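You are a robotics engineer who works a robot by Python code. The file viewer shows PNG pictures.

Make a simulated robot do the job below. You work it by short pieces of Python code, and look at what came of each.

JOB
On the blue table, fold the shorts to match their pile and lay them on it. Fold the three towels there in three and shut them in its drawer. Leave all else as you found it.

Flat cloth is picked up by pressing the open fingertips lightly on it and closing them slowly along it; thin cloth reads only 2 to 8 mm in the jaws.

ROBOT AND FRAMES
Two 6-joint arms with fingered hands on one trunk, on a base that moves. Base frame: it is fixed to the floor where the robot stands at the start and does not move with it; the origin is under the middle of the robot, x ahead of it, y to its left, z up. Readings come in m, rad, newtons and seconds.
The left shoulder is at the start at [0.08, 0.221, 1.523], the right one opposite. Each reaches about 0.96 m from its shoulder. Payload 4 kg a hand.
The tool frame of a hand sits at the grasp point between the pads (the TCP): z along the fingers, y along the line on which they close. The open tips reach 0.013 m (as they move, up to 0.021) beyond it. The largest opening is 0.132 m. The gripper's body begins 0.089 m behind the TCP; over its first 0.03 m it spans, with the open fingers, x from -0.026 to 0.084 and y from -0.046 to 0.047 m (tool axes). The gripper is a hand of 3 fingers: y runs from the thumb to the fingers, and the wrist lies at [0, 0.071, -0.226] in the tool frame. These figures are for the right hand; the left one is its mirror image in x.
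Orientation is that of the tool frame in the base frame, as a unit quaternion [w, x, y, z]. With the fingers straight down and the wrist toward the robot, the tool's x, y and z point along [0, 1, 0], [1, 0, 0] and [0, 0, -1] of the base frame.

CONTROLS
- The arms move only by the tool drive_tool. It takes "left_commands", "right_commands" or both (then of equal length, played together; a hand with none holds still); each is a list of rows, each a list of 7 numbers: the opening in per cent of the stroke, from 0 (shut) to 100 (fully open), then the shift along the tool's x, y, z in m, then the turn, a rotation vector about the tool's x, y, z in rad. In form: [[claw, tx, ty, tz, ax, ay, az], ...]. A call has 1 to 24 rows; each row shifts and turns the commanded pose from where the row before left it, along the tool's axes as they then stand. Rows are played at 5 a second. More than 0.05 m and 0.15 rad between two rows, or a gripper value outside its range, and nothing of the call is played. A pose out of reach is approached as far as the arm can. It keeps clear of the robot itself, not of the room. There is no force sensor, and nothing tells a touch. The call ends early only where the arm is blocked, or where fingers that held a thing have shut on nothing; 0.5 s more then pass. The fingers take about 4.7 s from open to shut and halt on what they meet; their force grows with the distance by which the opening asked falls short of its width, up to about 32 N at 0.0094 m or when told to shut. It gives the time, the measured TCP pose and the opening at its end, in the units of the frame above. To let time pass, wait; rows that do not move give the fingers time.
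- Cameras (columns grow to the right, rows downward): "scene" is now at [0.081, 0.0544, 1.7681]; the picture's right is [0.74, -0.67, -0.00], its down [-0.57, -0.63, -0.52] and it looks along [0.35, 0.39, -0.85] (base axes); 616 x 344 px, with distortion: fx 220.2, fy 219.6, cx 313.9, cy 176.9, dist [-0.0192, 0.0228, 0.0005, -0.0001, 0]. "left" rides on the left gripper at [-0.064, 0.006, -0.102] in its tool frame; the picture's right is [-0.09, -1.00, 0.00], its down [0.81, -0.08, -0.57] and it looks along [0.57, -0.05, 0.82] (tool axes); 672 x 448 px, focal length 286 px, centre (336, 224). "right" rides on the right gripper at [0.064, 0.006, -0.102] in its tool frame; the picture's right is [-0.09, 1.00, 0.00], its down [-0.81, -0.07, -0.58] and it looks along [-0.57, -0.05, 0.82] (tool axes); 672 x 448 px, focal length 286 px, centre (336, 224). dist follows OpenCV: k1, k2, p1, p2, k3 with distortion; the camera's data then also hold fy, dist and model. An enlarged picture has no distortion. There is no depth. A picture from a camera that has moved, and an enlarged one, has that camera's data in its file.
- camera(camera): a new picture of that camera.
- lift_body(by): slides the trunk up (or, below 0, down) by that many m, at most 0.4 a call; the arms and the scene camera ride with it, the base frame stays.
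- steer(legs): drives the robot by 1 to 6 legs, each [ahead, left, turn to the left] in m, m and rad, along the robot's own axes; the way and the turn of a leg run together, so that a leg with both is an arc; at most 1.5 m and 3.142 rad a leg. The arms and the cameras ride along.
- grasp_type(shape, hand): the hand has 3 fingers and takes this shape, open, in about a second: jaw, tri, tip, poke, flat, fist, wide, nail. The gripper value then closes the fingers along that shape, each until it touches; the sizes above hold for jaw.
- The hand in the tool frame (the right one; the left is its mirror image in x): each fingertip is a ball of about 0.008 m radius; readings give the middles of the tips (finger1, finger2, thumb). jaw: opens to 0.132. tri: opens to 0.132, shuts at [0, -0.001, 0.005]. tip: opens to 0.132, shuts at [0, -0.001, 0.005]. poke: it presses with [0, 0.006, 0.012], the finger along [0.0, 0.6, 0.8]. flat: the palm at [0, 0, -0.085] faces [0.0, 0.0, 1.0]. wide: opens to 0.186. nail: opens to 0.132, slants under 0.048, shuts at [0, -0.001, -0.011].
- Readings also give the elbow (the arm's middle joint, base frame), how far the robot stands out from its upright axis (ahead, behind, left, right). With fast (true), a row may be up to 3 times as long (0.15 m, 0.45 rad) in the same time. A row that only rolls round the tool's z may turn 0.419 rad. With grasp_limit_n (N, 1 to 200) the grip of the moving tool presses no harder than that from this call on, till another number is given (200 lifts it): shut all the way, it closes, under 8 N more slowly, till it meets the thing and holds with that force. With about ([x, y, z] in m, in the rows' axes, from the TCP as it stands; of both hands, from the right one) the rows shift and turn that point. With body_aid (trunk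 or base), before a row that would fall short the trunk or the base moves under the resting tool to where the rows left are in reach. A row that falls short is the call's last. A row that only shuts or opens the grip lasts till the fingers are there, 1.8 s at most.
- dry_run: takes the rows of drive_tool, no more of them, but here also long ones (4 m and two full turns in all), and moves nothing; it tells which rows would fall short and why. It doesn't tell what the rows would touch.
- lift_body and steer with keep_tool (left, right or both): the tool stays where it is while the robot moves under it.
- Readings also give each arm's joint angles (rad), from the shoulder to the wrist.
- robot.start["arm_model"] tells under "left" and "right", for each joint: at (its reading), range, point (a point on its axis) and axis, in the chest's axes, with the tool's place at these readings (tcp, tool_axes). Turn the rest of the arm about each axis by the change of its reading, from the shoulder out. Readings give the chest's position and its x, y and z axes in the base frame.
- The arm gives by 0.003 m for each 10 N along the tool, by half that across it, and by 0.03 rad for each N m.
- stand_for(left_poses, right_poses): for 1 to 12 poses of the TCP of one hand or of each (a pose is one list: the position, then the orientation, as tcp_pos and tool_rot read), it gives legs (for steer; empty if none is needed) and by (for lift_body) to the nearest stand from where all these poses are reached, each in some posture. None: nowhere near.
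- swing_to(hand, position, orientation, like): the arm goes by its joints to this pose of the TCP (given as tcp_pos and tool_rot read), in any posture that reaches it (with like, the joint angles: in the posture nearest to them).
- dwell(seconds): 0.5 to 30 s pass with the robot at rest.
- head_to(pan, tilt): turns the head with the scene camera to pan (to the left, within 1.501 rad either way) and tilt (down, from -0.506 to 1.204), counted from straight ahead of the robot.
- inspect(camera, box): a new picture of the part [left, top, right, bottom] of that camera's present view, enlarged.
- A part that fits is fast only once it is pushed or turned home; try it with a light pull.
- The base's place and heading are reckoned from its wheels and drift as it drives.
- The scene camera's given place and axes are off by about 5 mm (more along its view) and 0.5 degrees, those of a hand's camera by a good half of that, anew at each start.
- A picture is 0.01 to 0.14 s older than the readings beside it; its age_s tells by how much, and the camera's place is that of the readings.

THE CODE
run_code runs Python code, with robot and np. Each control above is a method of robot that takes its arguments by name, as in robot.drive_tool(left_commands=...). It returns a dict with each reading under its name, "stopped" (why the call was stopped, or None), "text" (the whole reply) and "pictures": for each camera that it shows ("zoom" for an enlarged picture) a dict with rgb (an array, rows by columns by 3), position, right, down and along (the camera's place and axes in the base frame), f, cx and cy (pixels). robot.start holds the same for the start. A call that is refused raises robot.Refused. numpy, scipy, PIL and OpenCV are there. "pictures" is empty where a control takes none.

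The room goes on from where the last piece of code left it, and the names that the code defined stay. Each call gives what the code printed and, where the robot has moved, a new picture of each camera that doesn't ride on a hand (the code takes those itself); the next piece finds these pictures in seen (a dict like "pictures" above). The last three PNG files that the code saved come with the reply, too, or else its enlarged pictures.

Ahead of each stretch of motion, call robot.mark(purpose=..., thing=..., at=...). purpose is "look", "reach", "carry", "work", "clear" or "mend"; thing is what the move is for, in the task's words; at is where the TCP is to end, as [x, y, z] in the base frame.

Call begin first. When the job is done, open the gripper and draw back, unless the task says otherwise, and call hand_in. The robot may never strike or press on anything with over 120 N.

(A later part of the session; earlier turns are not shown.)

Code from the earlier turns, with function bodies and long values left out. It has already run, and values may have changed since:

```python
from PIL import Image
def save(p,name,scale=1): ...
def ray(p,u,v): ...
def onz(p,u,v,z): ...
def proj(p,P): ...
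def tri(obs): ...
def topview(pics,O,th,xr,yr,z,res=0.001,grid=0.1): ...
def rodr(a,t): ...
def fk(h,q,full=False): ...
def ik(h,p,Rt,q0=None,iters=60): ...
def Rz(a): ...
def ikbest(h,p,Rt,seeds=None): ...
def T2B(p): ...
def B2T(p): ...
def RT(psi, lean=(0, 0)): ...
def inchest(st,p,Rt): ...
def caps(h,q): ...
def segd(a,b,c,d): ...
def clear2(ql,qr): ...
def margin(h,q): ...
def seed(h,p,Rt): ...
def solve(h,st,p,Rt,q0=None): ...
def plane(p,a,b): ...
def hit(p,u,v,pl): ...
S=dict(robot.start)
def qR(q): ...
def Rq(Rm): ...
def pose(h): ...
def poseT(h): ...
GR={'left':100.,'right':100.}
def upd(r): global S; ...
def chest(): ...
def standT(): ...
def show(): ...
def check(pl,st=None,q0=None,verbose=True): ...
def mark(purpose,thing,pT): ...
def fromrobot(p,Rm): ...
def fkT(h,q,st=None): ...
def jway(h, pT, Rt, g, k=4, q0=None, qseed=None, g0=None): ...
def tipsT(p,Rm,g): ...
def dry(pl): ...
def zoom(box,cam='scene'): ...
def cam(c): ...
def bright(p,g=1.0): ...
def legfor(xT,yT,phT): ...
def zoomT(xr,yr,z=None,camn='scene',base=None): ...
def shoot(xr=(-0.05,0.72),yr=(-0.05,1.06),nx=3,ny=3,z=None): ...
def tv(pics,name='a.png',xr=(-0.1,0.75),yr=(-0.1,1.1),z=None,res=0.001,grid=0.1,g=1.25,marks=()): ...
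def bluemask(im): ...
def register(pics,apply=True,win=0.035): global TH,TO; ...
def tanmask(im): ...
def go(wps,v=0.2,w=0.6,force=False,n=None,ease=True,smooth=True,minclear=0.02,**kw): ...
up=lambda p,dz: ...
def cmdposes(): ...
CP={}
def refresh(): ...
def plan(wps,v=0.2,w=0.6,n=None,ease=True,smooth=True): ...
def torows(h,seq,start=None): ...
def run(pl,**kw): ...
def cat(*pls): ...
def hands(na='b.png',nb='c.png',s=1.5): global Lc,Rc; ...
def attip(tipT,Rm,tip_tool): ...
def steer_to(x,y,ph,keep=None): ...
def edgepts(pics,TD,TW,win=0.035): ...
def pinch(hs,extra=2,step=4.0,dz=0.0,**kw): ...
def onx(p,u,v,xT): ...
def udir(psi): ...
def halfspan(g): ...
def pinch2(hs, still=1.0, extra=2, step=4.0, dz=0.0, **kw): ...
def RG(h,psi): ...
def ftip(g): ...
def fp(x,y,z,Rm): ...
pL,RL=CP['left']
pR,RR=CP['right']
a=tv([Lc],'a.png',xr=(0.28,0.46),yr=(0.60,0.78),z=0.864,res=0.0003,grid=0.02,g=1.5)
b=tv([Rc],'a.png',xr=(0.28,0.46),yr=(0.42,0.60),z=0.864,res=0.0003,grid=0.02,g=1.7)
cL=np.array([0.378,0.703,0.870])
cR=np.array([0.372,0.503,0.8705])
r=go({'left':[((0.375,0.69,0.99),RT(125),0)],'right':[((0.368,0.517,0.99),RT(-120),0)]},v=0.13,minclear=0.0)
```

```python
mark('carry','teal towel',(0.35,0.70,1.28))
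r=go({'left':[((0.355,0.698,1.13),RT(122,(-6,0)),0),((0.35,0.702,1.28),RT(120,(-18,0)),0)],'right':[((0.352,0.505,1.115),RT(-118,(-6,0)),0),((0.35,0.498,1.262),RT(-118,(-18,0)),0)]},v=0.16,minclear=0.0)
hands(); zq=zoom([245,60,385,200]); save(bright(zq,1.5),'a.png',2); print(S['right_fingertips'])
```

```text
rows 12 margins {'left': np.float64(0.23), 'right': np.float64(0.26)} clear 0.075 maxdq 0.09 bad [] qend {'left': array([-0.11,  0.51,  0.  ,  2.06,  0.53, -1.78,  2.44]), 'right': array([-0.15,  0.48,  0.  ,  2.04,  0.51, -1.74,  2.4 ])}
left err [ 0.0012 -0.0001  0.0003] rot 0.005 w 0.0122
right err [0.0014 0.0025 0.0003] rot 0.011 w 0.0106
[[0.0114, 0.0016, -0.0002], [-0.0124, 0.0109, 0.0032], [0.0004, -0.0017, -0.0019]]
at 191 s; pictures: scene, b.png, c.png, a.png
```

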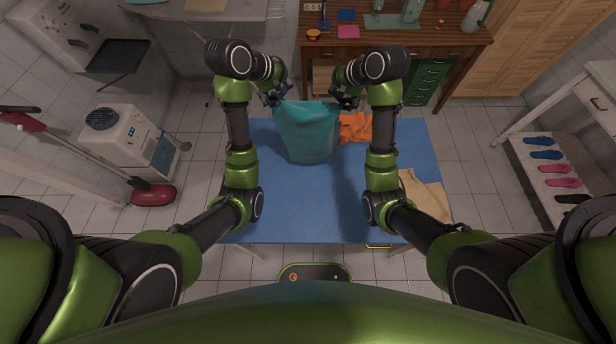

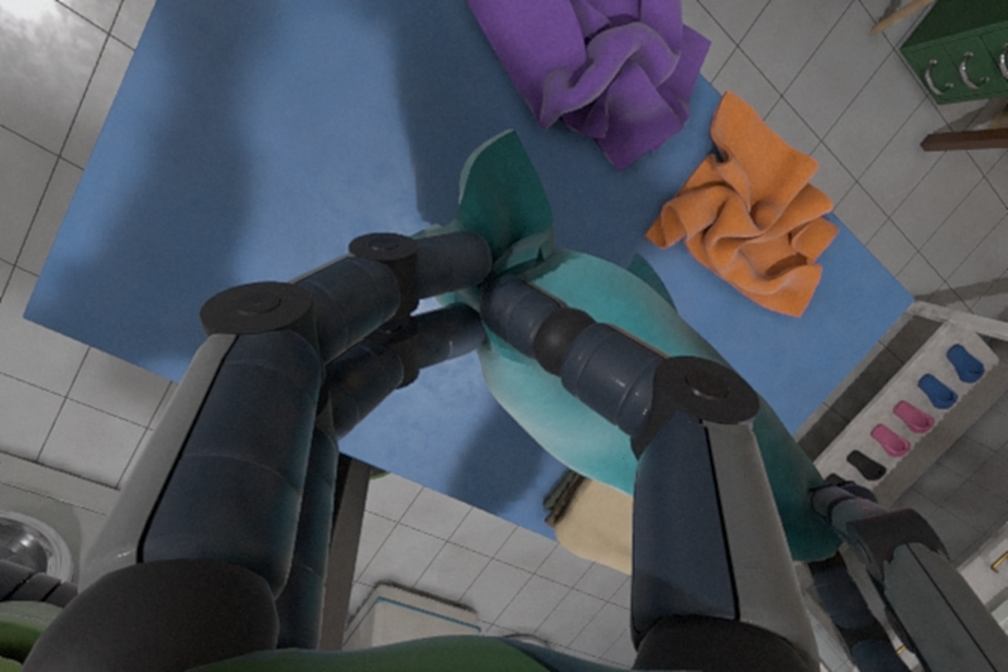

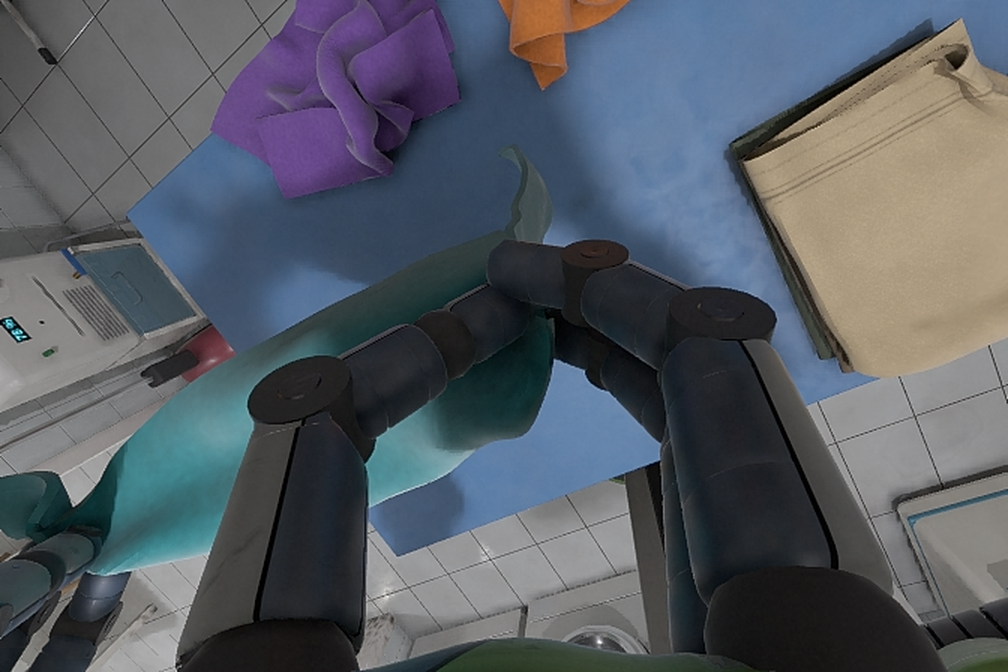

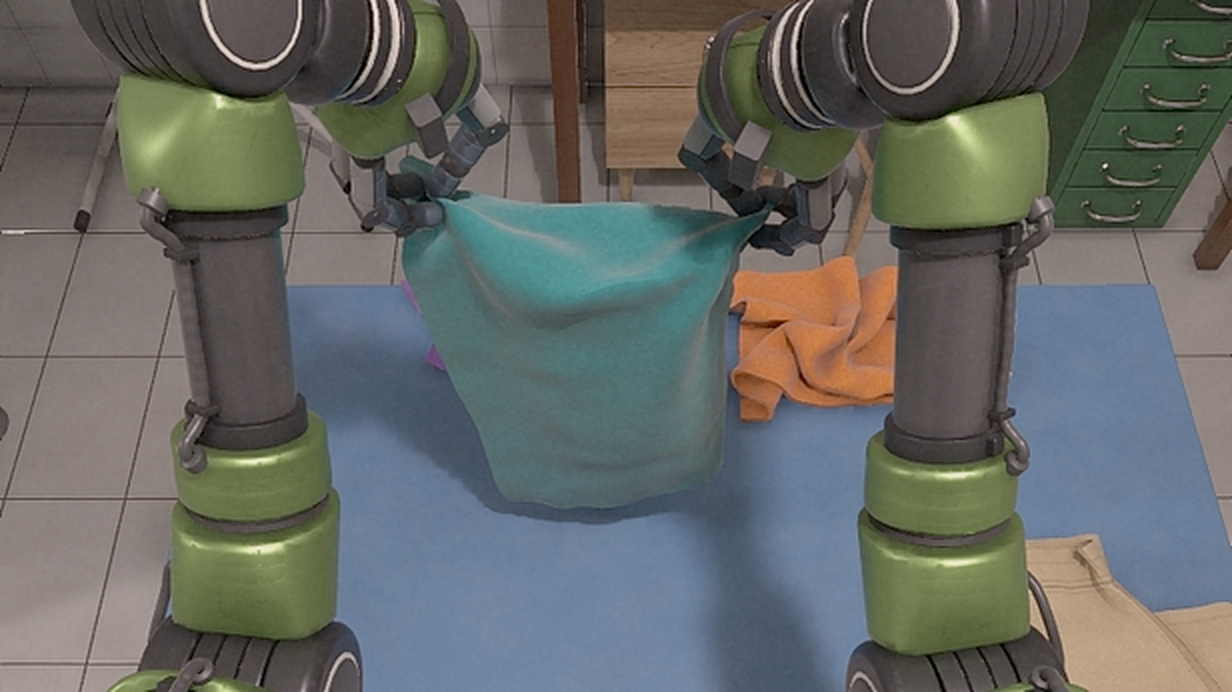

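```python
X,res=tri([(Rc,512/1.5,147/1.5),(Lc,636/1.5,255/1.5)]); print('bottom right corner',B2T(X),res)
for xx in (0.32,0.34,0.36): print(xx,[onx(zq,u/2,v/2,xx).round(3) for u,v in ((505,497),(590,507),(715,480))])
print('shadow',[B2T(onz(zq,u/2,v/2,0.86)).round(3) for u,v in ((505,515),(590,520),(680,510))])
zq=zoom([275,120,345,175]); save(bright(zq,1.6),'a.png',2)
save(bright(zoom([280,60,420,200],'right'),1.7),'b.png',1.5)
save(bright(zoom([230,120,480,260],'left'),1.7),'c.png',1.5)
```

```text
bottom right corner [0.4315 0.5023 0.9475] [np.float64(0.0010807424439684367), np.float64(0.0010807424439688161)]
0.32 [array([0.32 , 0.682, 0.966]), array([0.32, 0.61, 0.95]), array([0.32 , 0.505, 0.994])]
0.34 [array([0.34 , 0.686, 0.933]), array([0.34 , 0.611, 0.916]), array([0.34 , 0.501, 0.962])]
0.36 [array([0.36, 0.69, 0.9 ]), array([0.36 , 0.611, 0.882]), array([0.36 , 0.497, 0.93 ])]
shadow [array([0.364, 0.693, 0.86 ]), array([0.359, 0.612, 0.86 ]), array([0.37 , 0.525, 0.86 ])]
at 193 s; pictures: a.png, b.png, c.png
```

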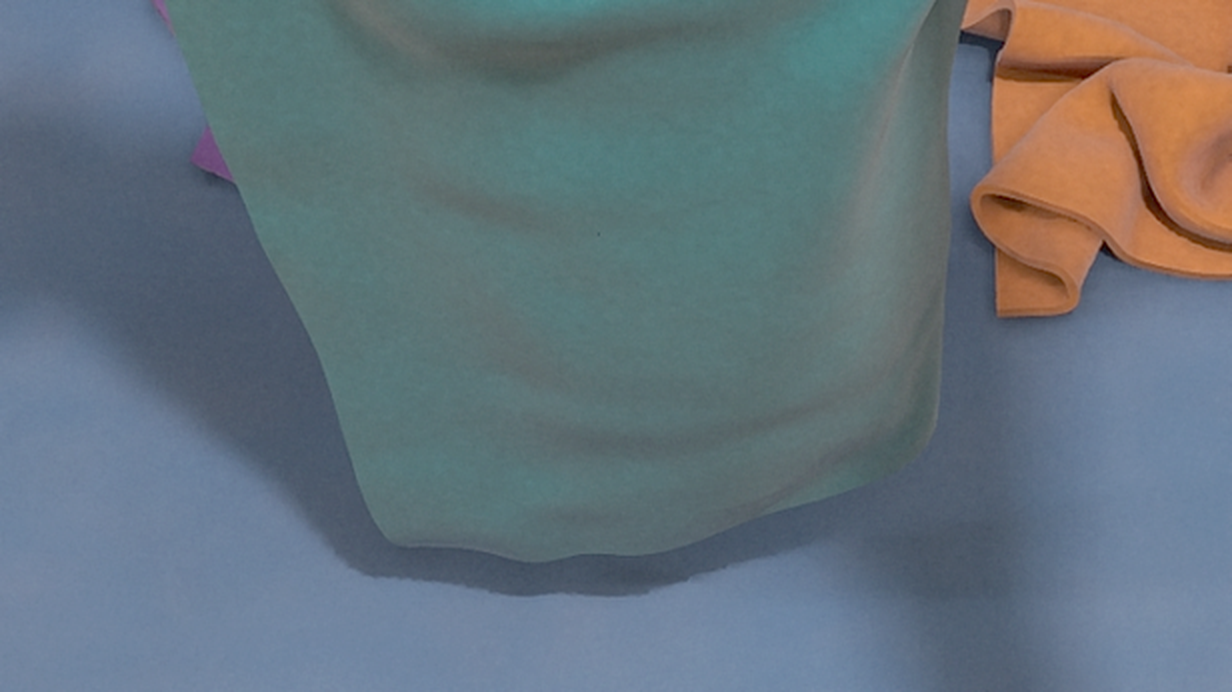

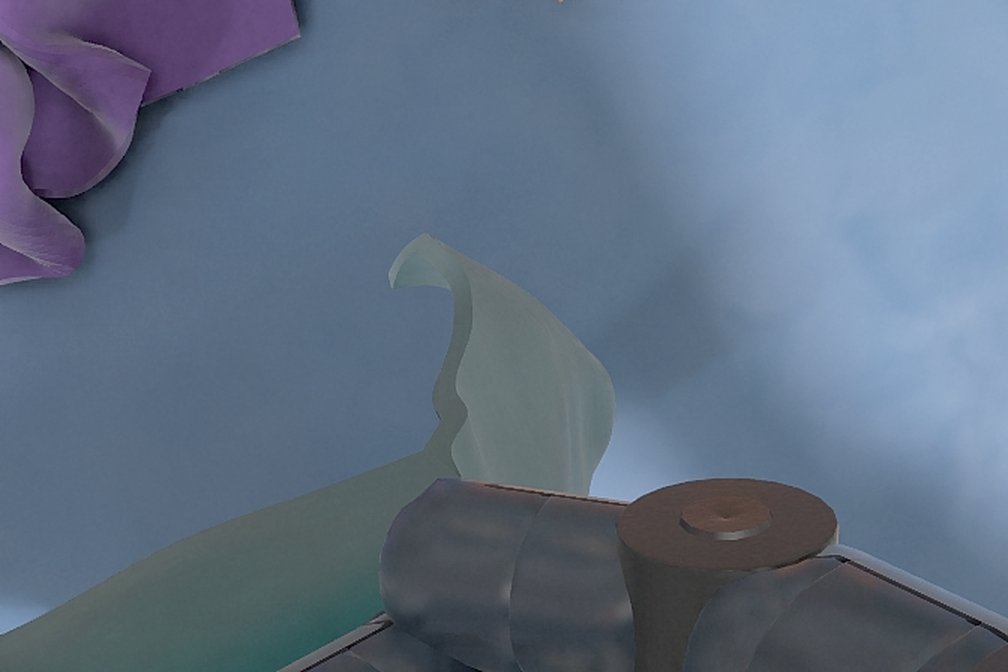

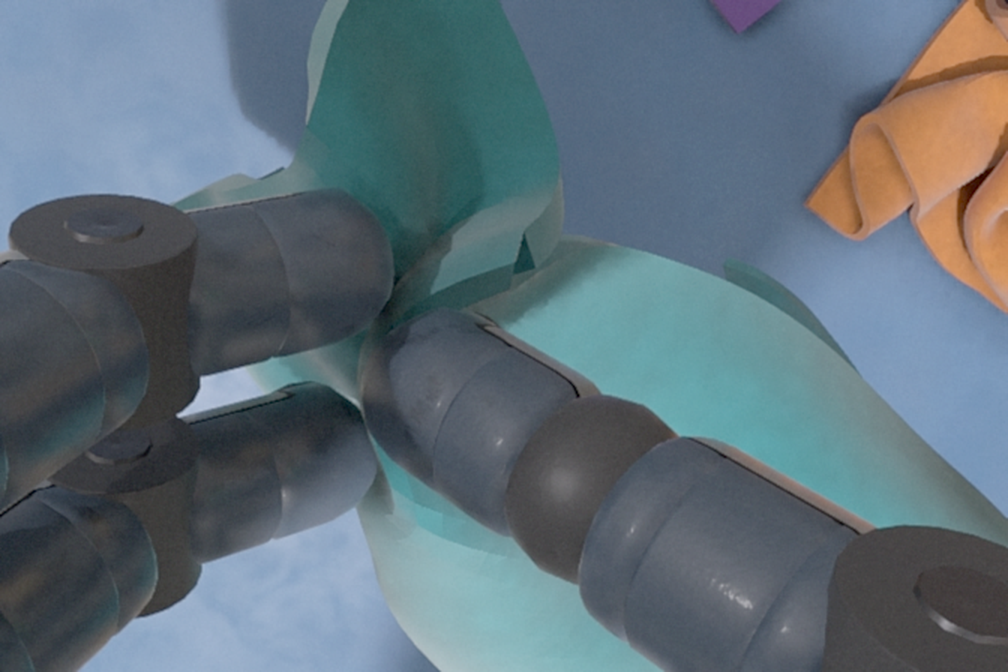

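```python
yL,yR=0.742,0.536; dz=-0.022
def both(pts,psl=120,psr=-118,g=0):
    return {'left':[((x,yL,z),RT(psl,(l,0)),g) for x,z,l in pts],'right':[((x,yR,z+dz),RT(psr,(l,0)),g) for x,z,l in pts]}
mark('work','teal towel',(0.455,yL,1.115))
r=go(both([(0.262,1.262,-20),(0.29,1.225,-16),(0.37,1.185,-10),(0.455,1.115,-5)]),v=0.1,minclear=0.0)
hands(); P=shoot(xr=(0.1,0.7),yr=(0.4,0.9),nx=1,ny=1); tv(P,xr=(0.1,0.7),yr=(0.38,0.9),z=0.864,res=0.0006,grid=0.05,g=1.5)
```

```text
rows 20 margins {'left': np.float64(0.13), 'right': np.float64(0.23)} clear 0.103 maxdq 0.10 bad [] qend {'left': array([-0.01,  0.63,  0.  ,  1.33,  0.59, -1.48,  2.17]), 'right': array([-0.18,  0.65,  0.  ,  1.23,  0.53, -1.35,  2.23])}
left err [0.001  0.0003 0.0003] rot 0.005 w 0.0119
right err [-0.0006 -0.0006 -0.0012] rot 0.012 w 0.0101
at 199 s; pictures: scene, b.png, c.png, a.png
```

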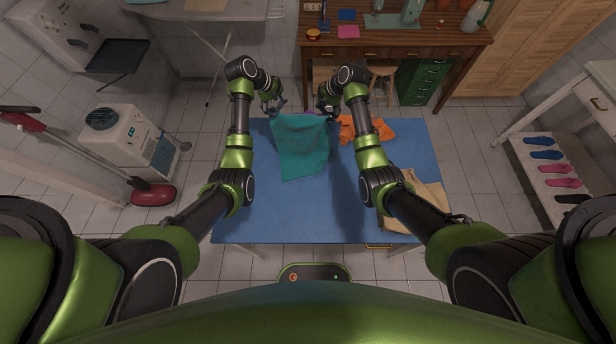

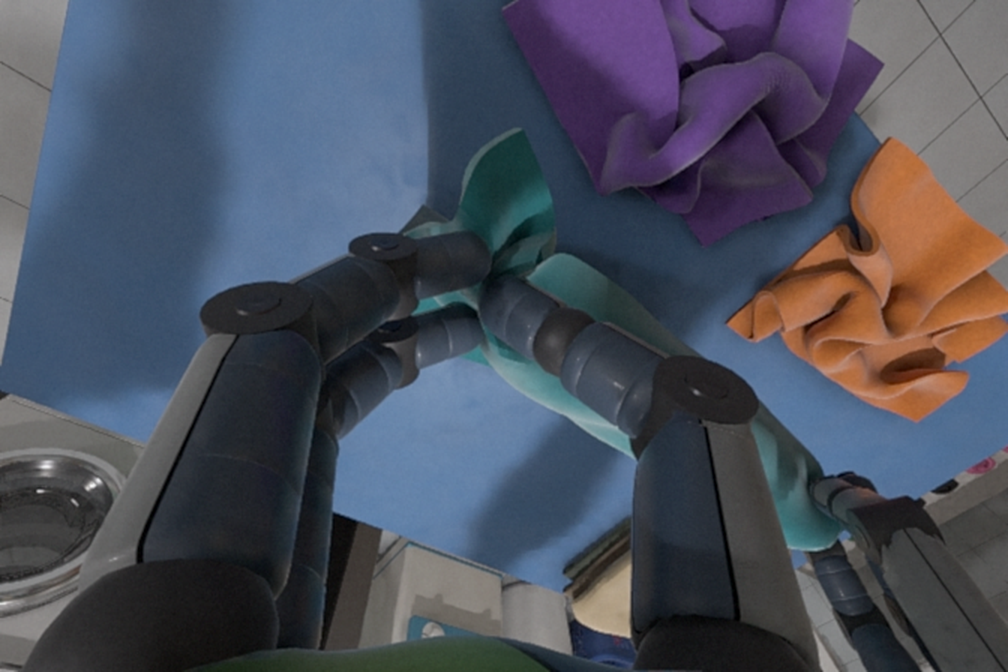

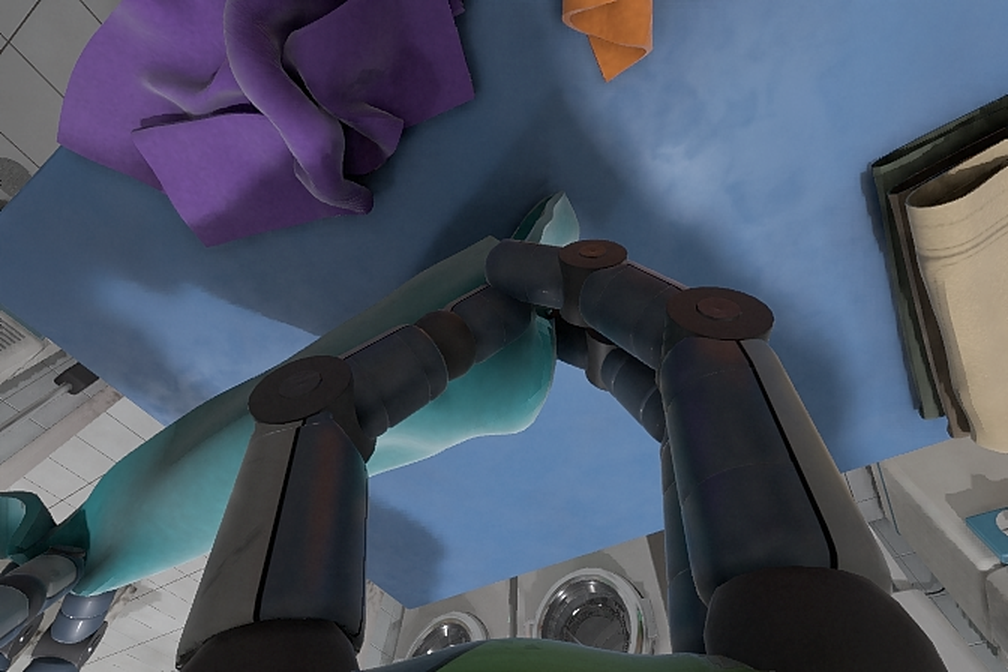

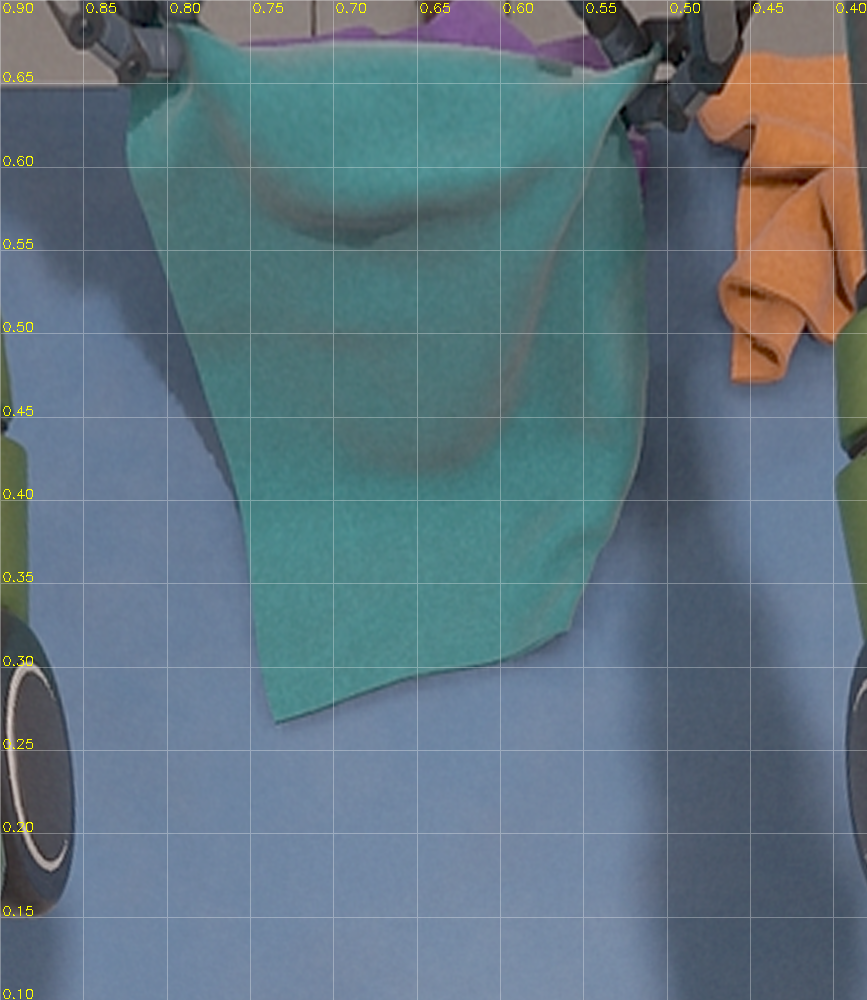

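```python
yL,yR=0.700,0.498; dz=-0.05
mark('mend','teal towel',(0.17,0.92,1.31))
r=go(both([(0.40,1.24,-12),(0.335,1.315,-22)]),v=0.16,minclear=0.0)
if r:
    steer_to(-0.42,0.815,0)
    P=shoot(nx=2,ny=2); register(P); show()
    hands(); zq=zoom([245,50,385,200]); save(bright(zq,1.5),'a.png',2)
```

```text
rows 10 margins {'left': np.float64(0.18), 'right': np.float64(0.29)} clear 0.107 maxdq 0.12 bad [] qend {'left': array([-0.12,  0.53,  0.  ,  2.17,  0.52, -1.82,  2.46]), 'right': array([-0.16,  0.42,  0.  ,  2.14,  0.49, -1.71,  2.38])}
left err [ 0.0012 -0.0006 -0.0005] rot 0.007 w 0.0118
right err [0.0002 0.0008 0.0008] rot 0.012 w 0.0098
stand [-0.422  0.816 -0.315  1.523]
register [-0.0063  0.0042 -0.004 ] {'L': (36, 0.0001), 'R': (30, -0.0001), 'F': (22, -0.0001)} mad 0.0002
left T [0.1762 0.9175 1.3143] z [ 0.37  0.   -0.93] psi 119 w 0.0118 q [-0.133, 0.525, 0.0, 2.183, 0.51, -1.833, 2.471]
right T [0.1763 0.7169 1.2654] z [ 0.37 -0.   -0.93] psi -116 w 0.0098 q [-0.164, 0.426, 0.0, 2.149, 0.496, -1.737, 2.388]
stand [-0.419  0.811 -0.086  1.523] t 203.9
at 207 s; pictures: scene, b.png, c.png, a.png
```

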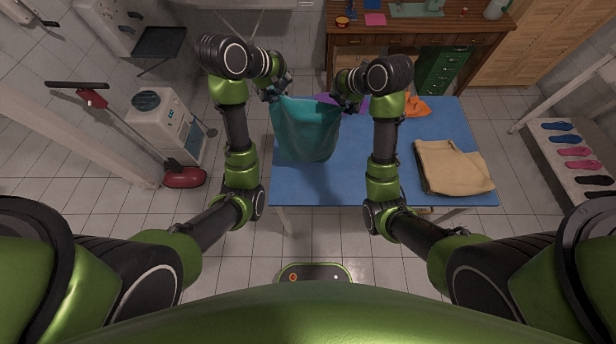

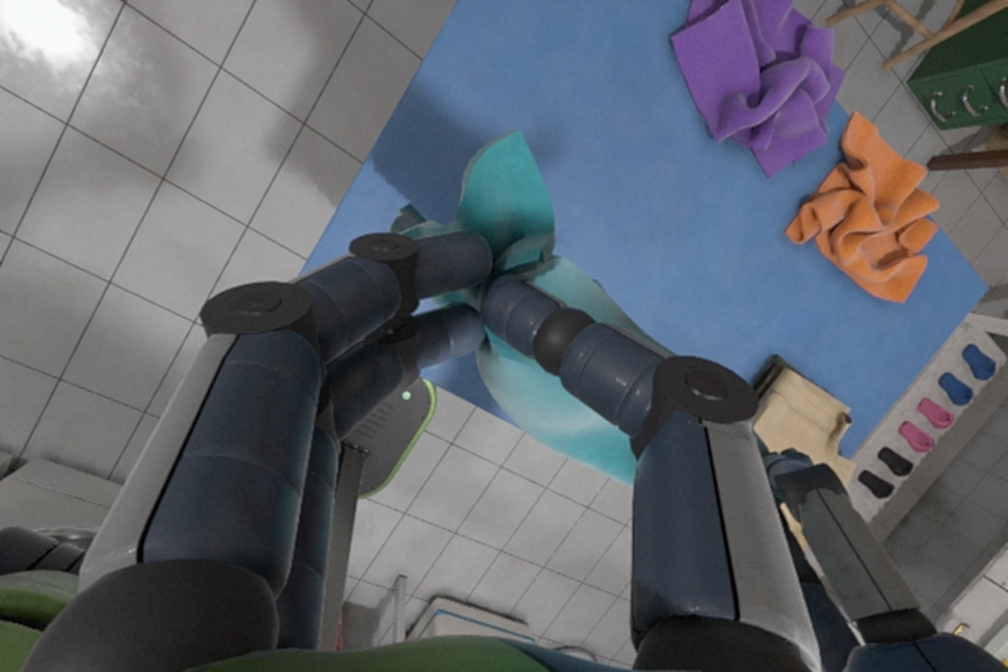

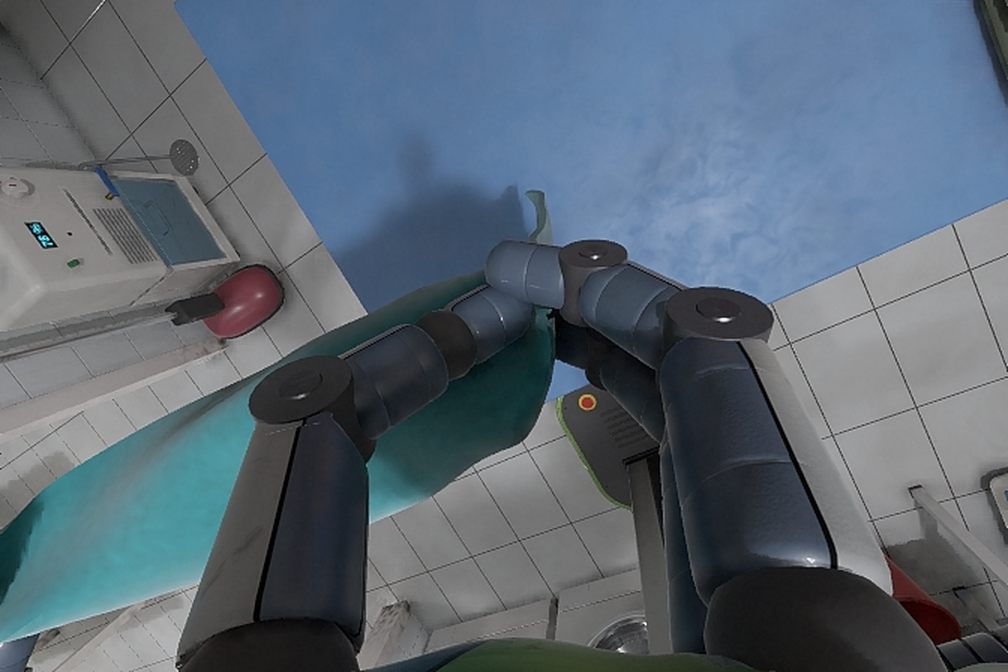

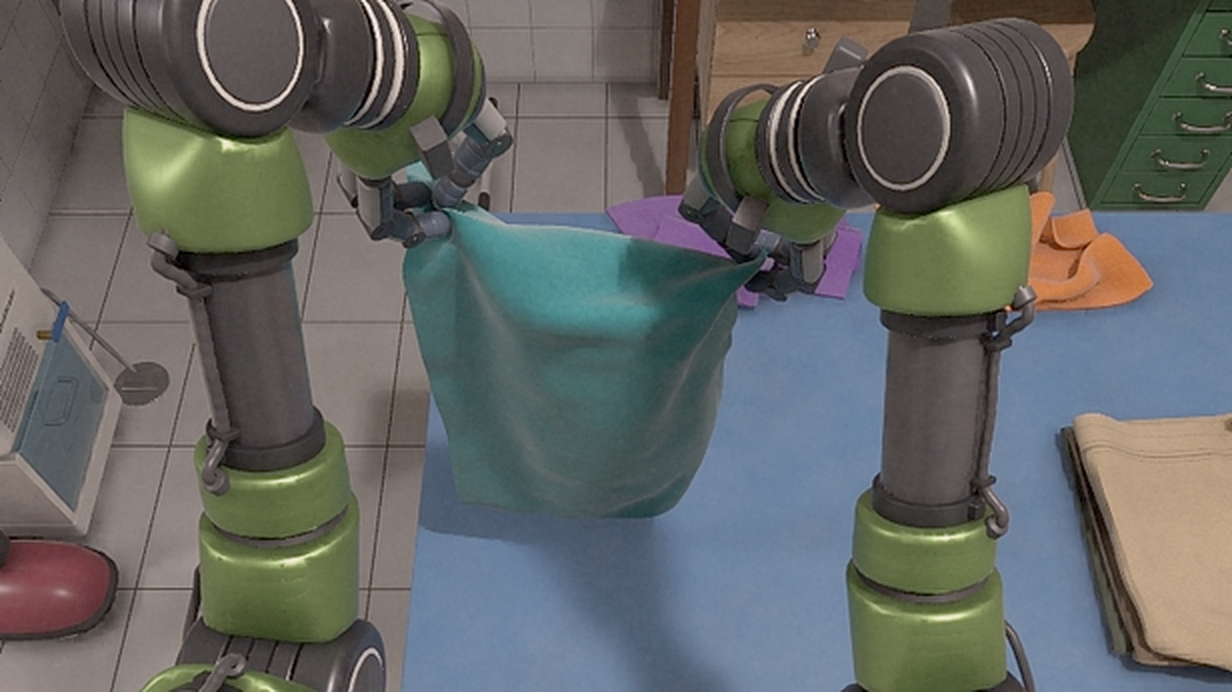

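```python
X,res=tri([(Rc,533/1.5,192/1.5),(Lc,596/1.5,280/1.5)]); print('bottom right',B2T(X),res)
X,res=tri([(zq,460/2,501/2),(Lc,408/1.5,206/1.5)]); print('bottom left',B2T(X),res)
for xx in (0.16,0.18,0.20): print(xx,[onx(zq,u/2,v/2,xx).round(3) for u,v in ((462,501),(560,516),(660,516))])
```

```text
bottom right [0.2348 0.7242 0.9523] [np.float64(0.002775076494151617), np.float64(0.0027750764941517057)]
bottom left [0.1883 0.9529 0.9365] [np.float64(0.0023787257626279477), np.float64(0.0023787257626280245)]
0.16 [array([0.16 , 0.946, 0.981]), array([0.16 , 0.858, 0.955]), array([0.16 , 0.765, 0.955])]
0.18 [array([0.18 , 0.951, 0.949]), array([0.18 , 0.86 , 0.921]), array([0.18 , 0.763, 0.922])]
0.2 [array([0.2  , 0.957, 0.916]), array([0.2  , 0.862, 0.888]), array([0.2  , 0.761, 0.888])]
at 207 s; pictures: none, as the robot has not moved
```

```python
yL,yR=0.917,0.716; dz=-0.053
mark('work','teal towel',(0.035,yL,1.115))
r=go(both([(0.172,1.255,-20),(0.135,1.215,-18),(0.085,1.165,-15),(0.035,1.115,-12)],psl=128,psr=-126),v=0.11,minclear=0.0)
hands(); P=shoot(xr=(0.0,0.4),yr=(0.62,1.05),nx=1,ny=1); tv(P,xr=(-0.05,0.45),yr=(0.6,1.08),z=0.864,res=0.0006,grid=0.05,g=1.5)
```

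```text
rows 14 margins {'left': np.float64(0.2), 'right': np.float64(0.32)} clear 0.107 maxdq 0.06 bad [] qend {'left': array([-0.19, -0.1 ,  0.  ,  2.33,  0.4 , -1.48,  2.49]), 'right': array([-0.24, -0.16,  0.  ,  2.22,  0.4 , -1.32,  2.43])}
left err [ 0.0002 -0.0019  0.0006] rot 0.004 w 0.0116
right err [-0.0014 -0.0027  0.0004] rot 0.015 w 0.0097
at 211 s; pictures: scene, b.png, c.png, a.png
```

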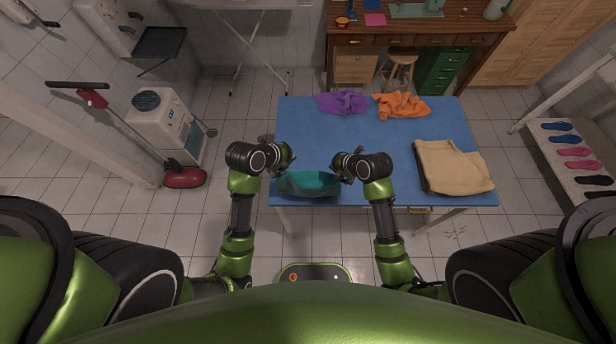

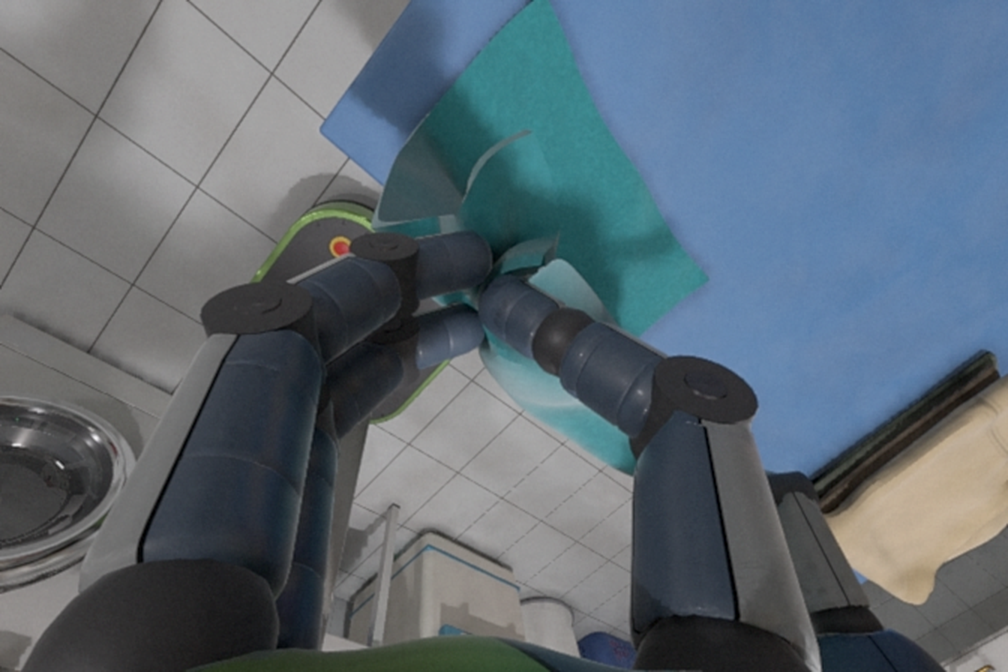

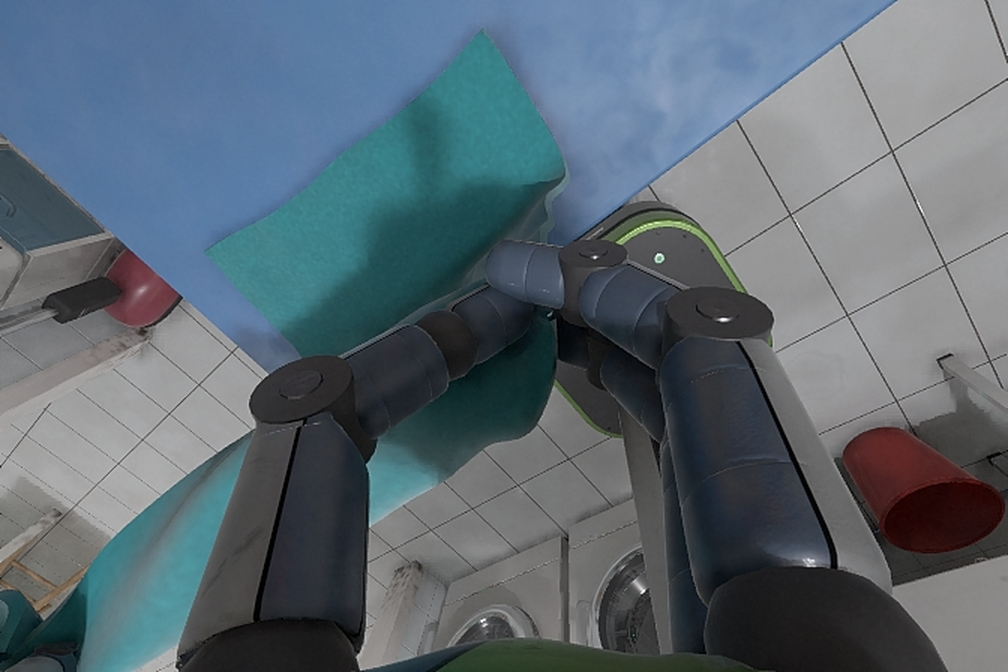

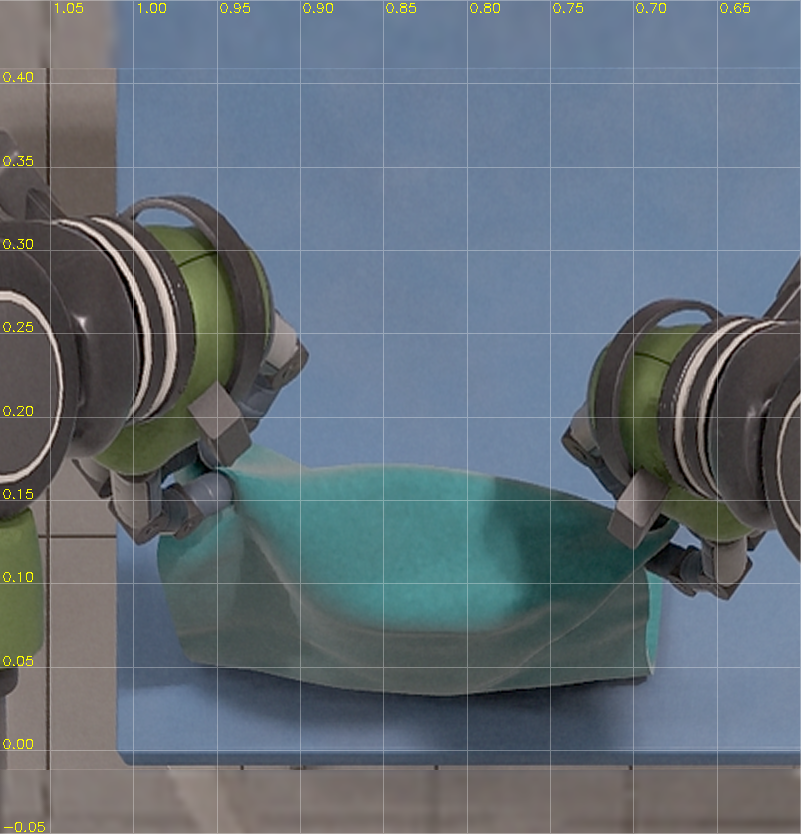

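```python
import inspect as _ins
print(standT(), poseT('left'), poseT('right'), CP, GR)
hands()
P=cam('scene')
save(P['rgb'],'a.png') if False else None
```

```text
(np.float64(-0.41917725578833337), np.float64(0.8105757263177078), np.float64(-0.08630266491826313), 1.5226) (array([0.0352, 0.9151, 1.1156]), array([[-0.7683, -0.6054,  0.2078],
       [-0.6191,  0.7853, -0.0011],
       [-0.1626, -0.1295, -0.9782]])) (array([0.0336, 0.7133, 1.0624]), array([[ 0.7985, -0.568 ,  0.1994],
       [-0.5786, -0.8156, -0.006 ],
       [ 0.166 , -0.1106, -0.9799]])) {'left': (array([0.035, 0.917, 1.115]), array([[-0.7708, -0.6022,  0.2079],
       [-0.6157,  0.788 , -0.    ],
       [-0.1638, -0.128 , -0.9781]])), 'right': (array([0.035, 0.716, 1.062]), array([[ 0.7913, -0.5749,  0.2079],
       [-0.5878, -0.809 , -0.    ],
       [ 0.1682, -0.1222, -0.9781]]))} {'left': 0.0, 'right': 0.0}
at 211 s; pictures: b.png, c.png
```

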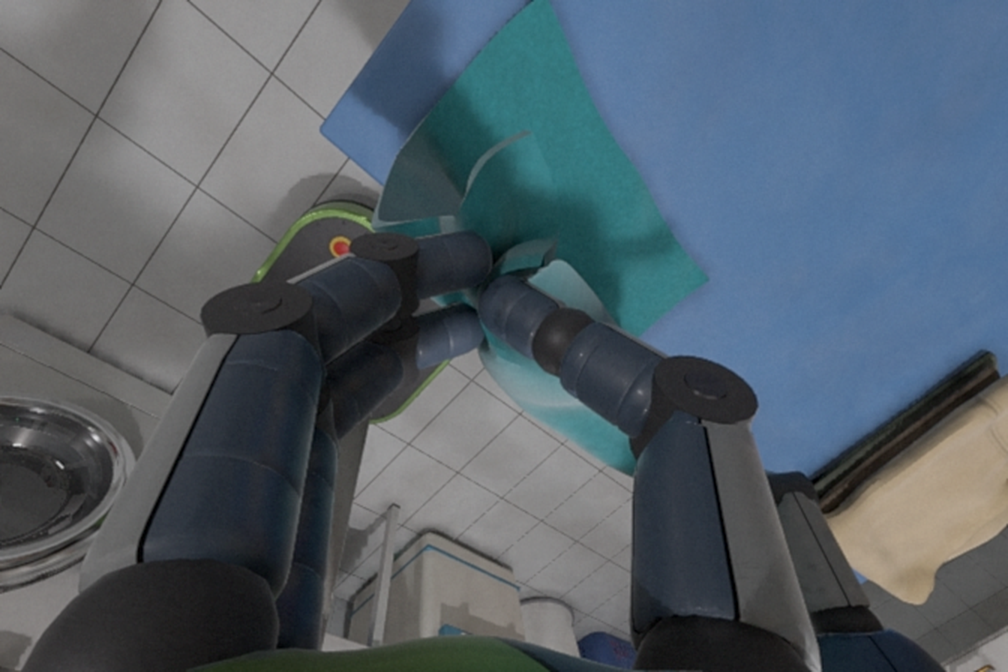

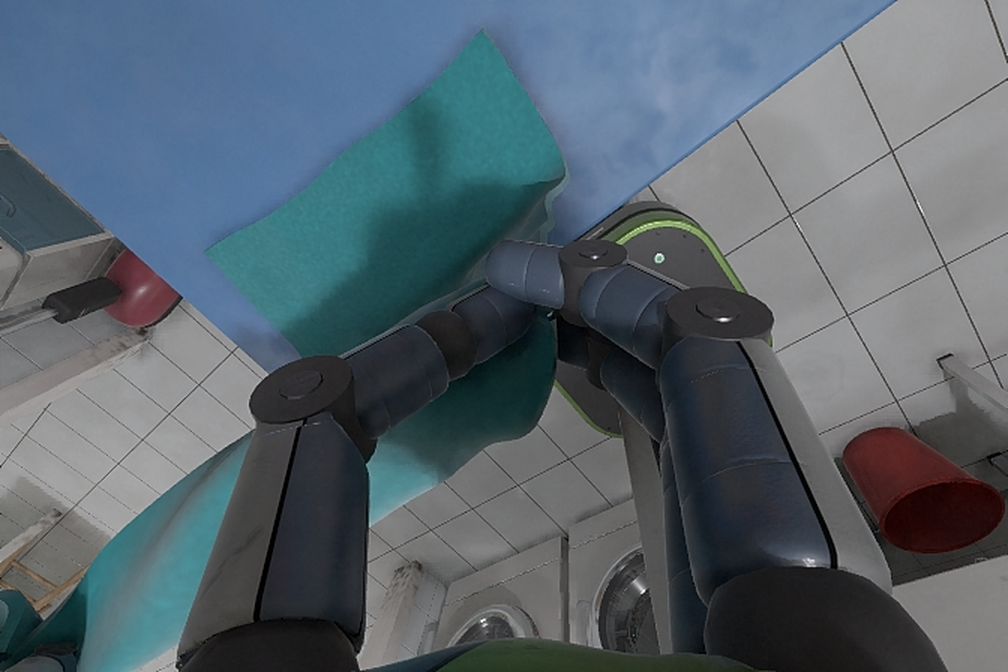

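```python
P=cam('scene')
save(bright(P,1.2),'a.png',2)
tv([Lc],'b.png',xr=(-0.05,0.35),yr=(0.6,1.05),res=0.0005,grid=0.05)
tv([Rc],'c.png',xr=(-0.05,0.35),yr=(0.6,1.05),res=0.0005,grid=0.05)
```

```text
at 211 s; pictures: a.png, b.png, c.png
```

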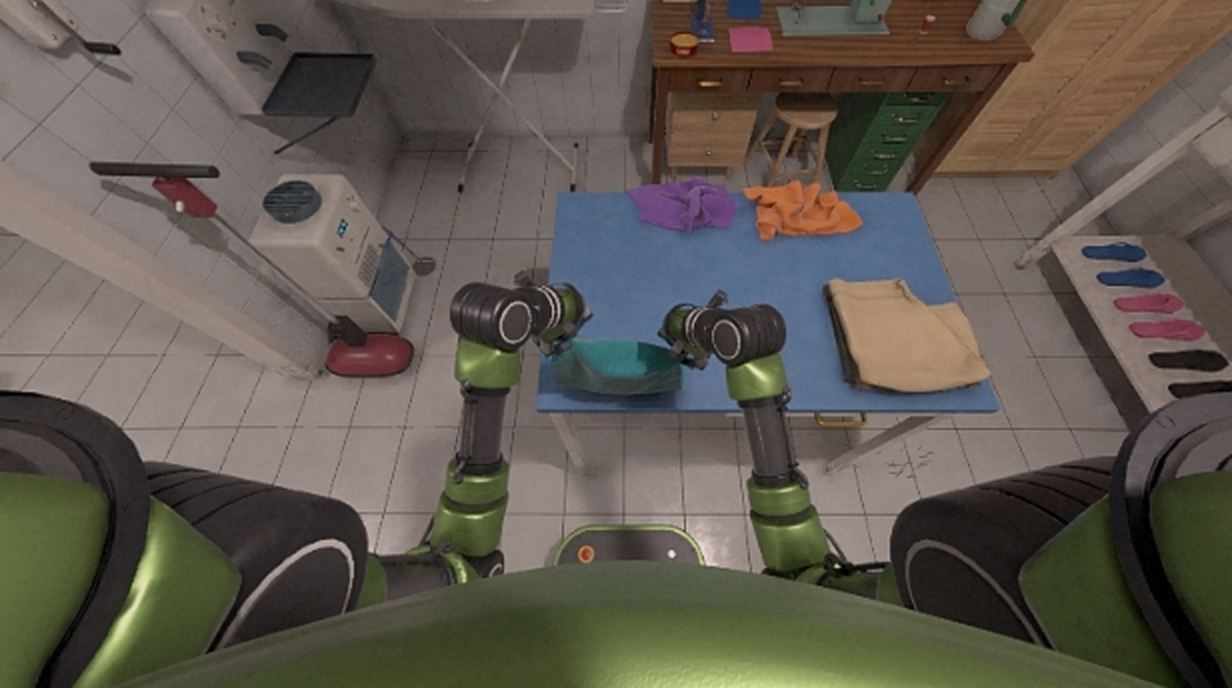

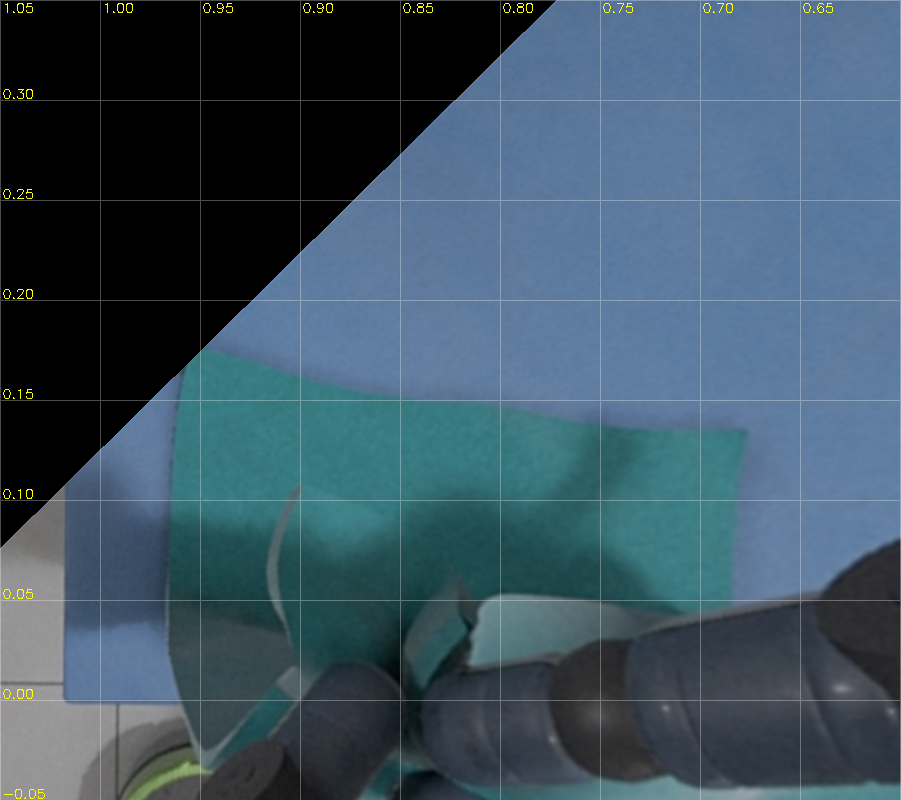

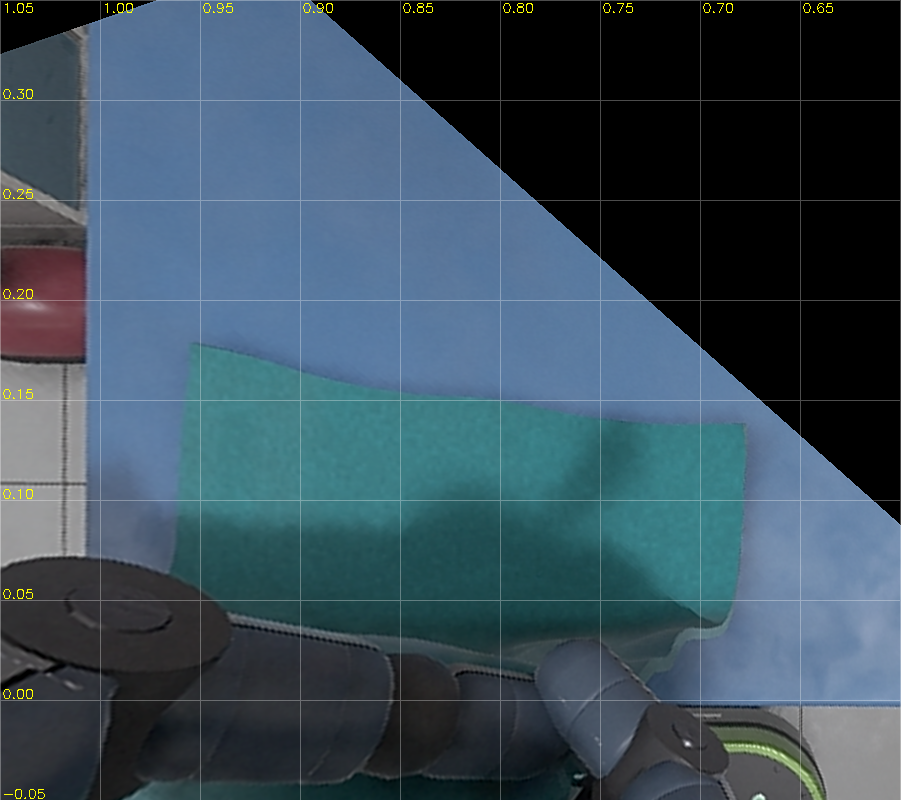

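```python
Z=zoom([262,150,362,210],'scene')
save(bright(Z,1.5),'a.png',1.5)
Z2=zoom([300,60,460,240],'right'); save(bright(Z2,1.4),'b.png',1.5)
```

```text
at 211 s; pictures: a.png, b.png
```

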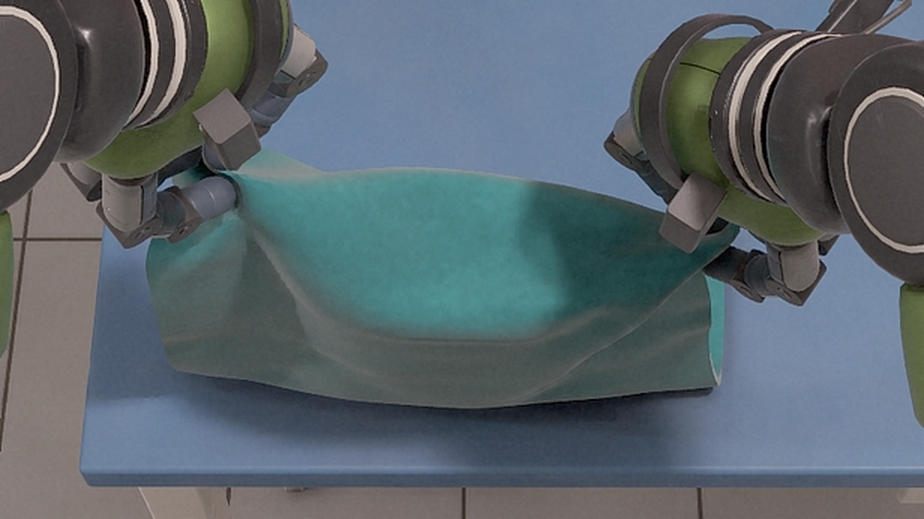

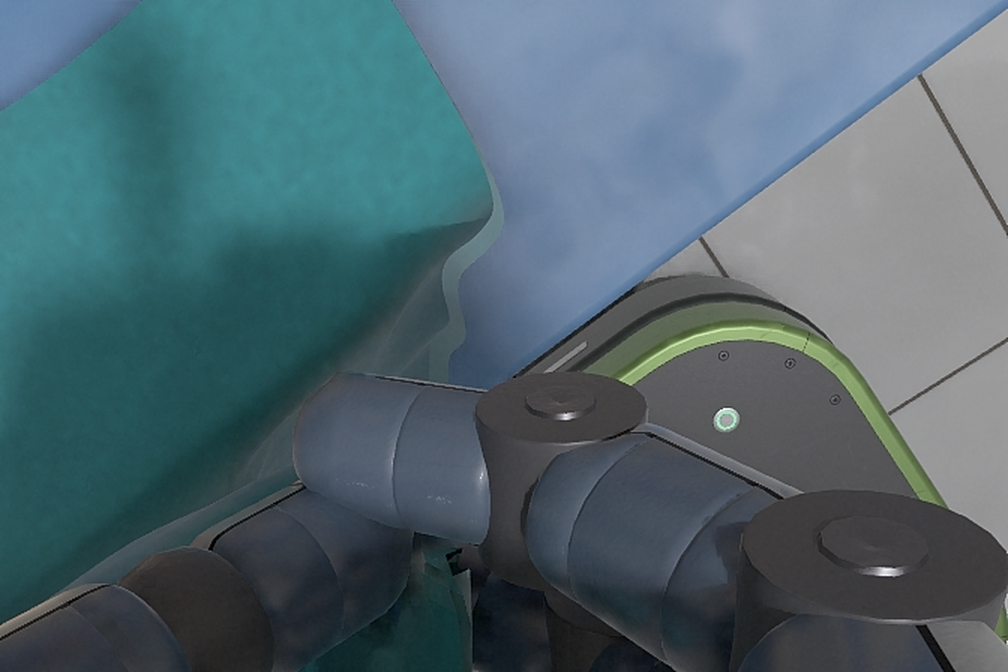

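```python
mark('work','teal towel',(0.23,0.92,0.935))
w={'left':[((0.05,0.918,1.09),RT(126,(-12,0)),0),((0.15,0.92,1.005),RT(122,(-12,0)),0),((0.225,0.92,0.94),RT(118,(-14,0)),0)],
   'right':[((0.04,0.712,1.03),RT(-124,(-12,0)),0),((0.105,0.702,0.97),RT(-122,(-12,0)),0),((0.155,0.695,0.93),RT(-120,(-12,0)),0)]}
r=go(w,v=0.12,minclear=0.0)
show()
hands()
Z=zoom([262,130,362,210],'scene')
save(bright(Z,1.4),'a.png',1.5)
```

```text
rows 13 margins {'left': np.float64(0.25), 'right': np.float64(0.37)} clear 0.111 maxdq 0.10 bad [] qend {'left': array([-0.1 ,  0.27,  0.  ,  1.34,  0.64, -1.05,  1.92]), 'right': array([-0.11,  0.1 ,  0.  ,  1.56,  0.61, -1.08,  2.  ])}
left err [-0.0004 -0.0015 -0.0007] rot 0.009 w 0.0115
right err [-0.0004  0.0002 -0.0004] rot 0.011 w 0.0096
left T [0.2246 0.9185 0.9393] z [ 0.24 -0.   -0.97] psi 118 w 0.0115 q [-0.105, 0.269, 0.0, 1.354, 0.639, -1.045, 1.93]
right T [0.1546 0.6952 0.9296] z [ 0.21 -0.01 -0.98] psi -119 w 0.0096 q [-0.11, 0.091, 0.0, 1.569, 0.595, -1.086, 2.004]
stand [-0.419  0.811 -0.086  1.523] t 214.0
at 215 s; pictures: scene, b.png, c.png, a.png
```

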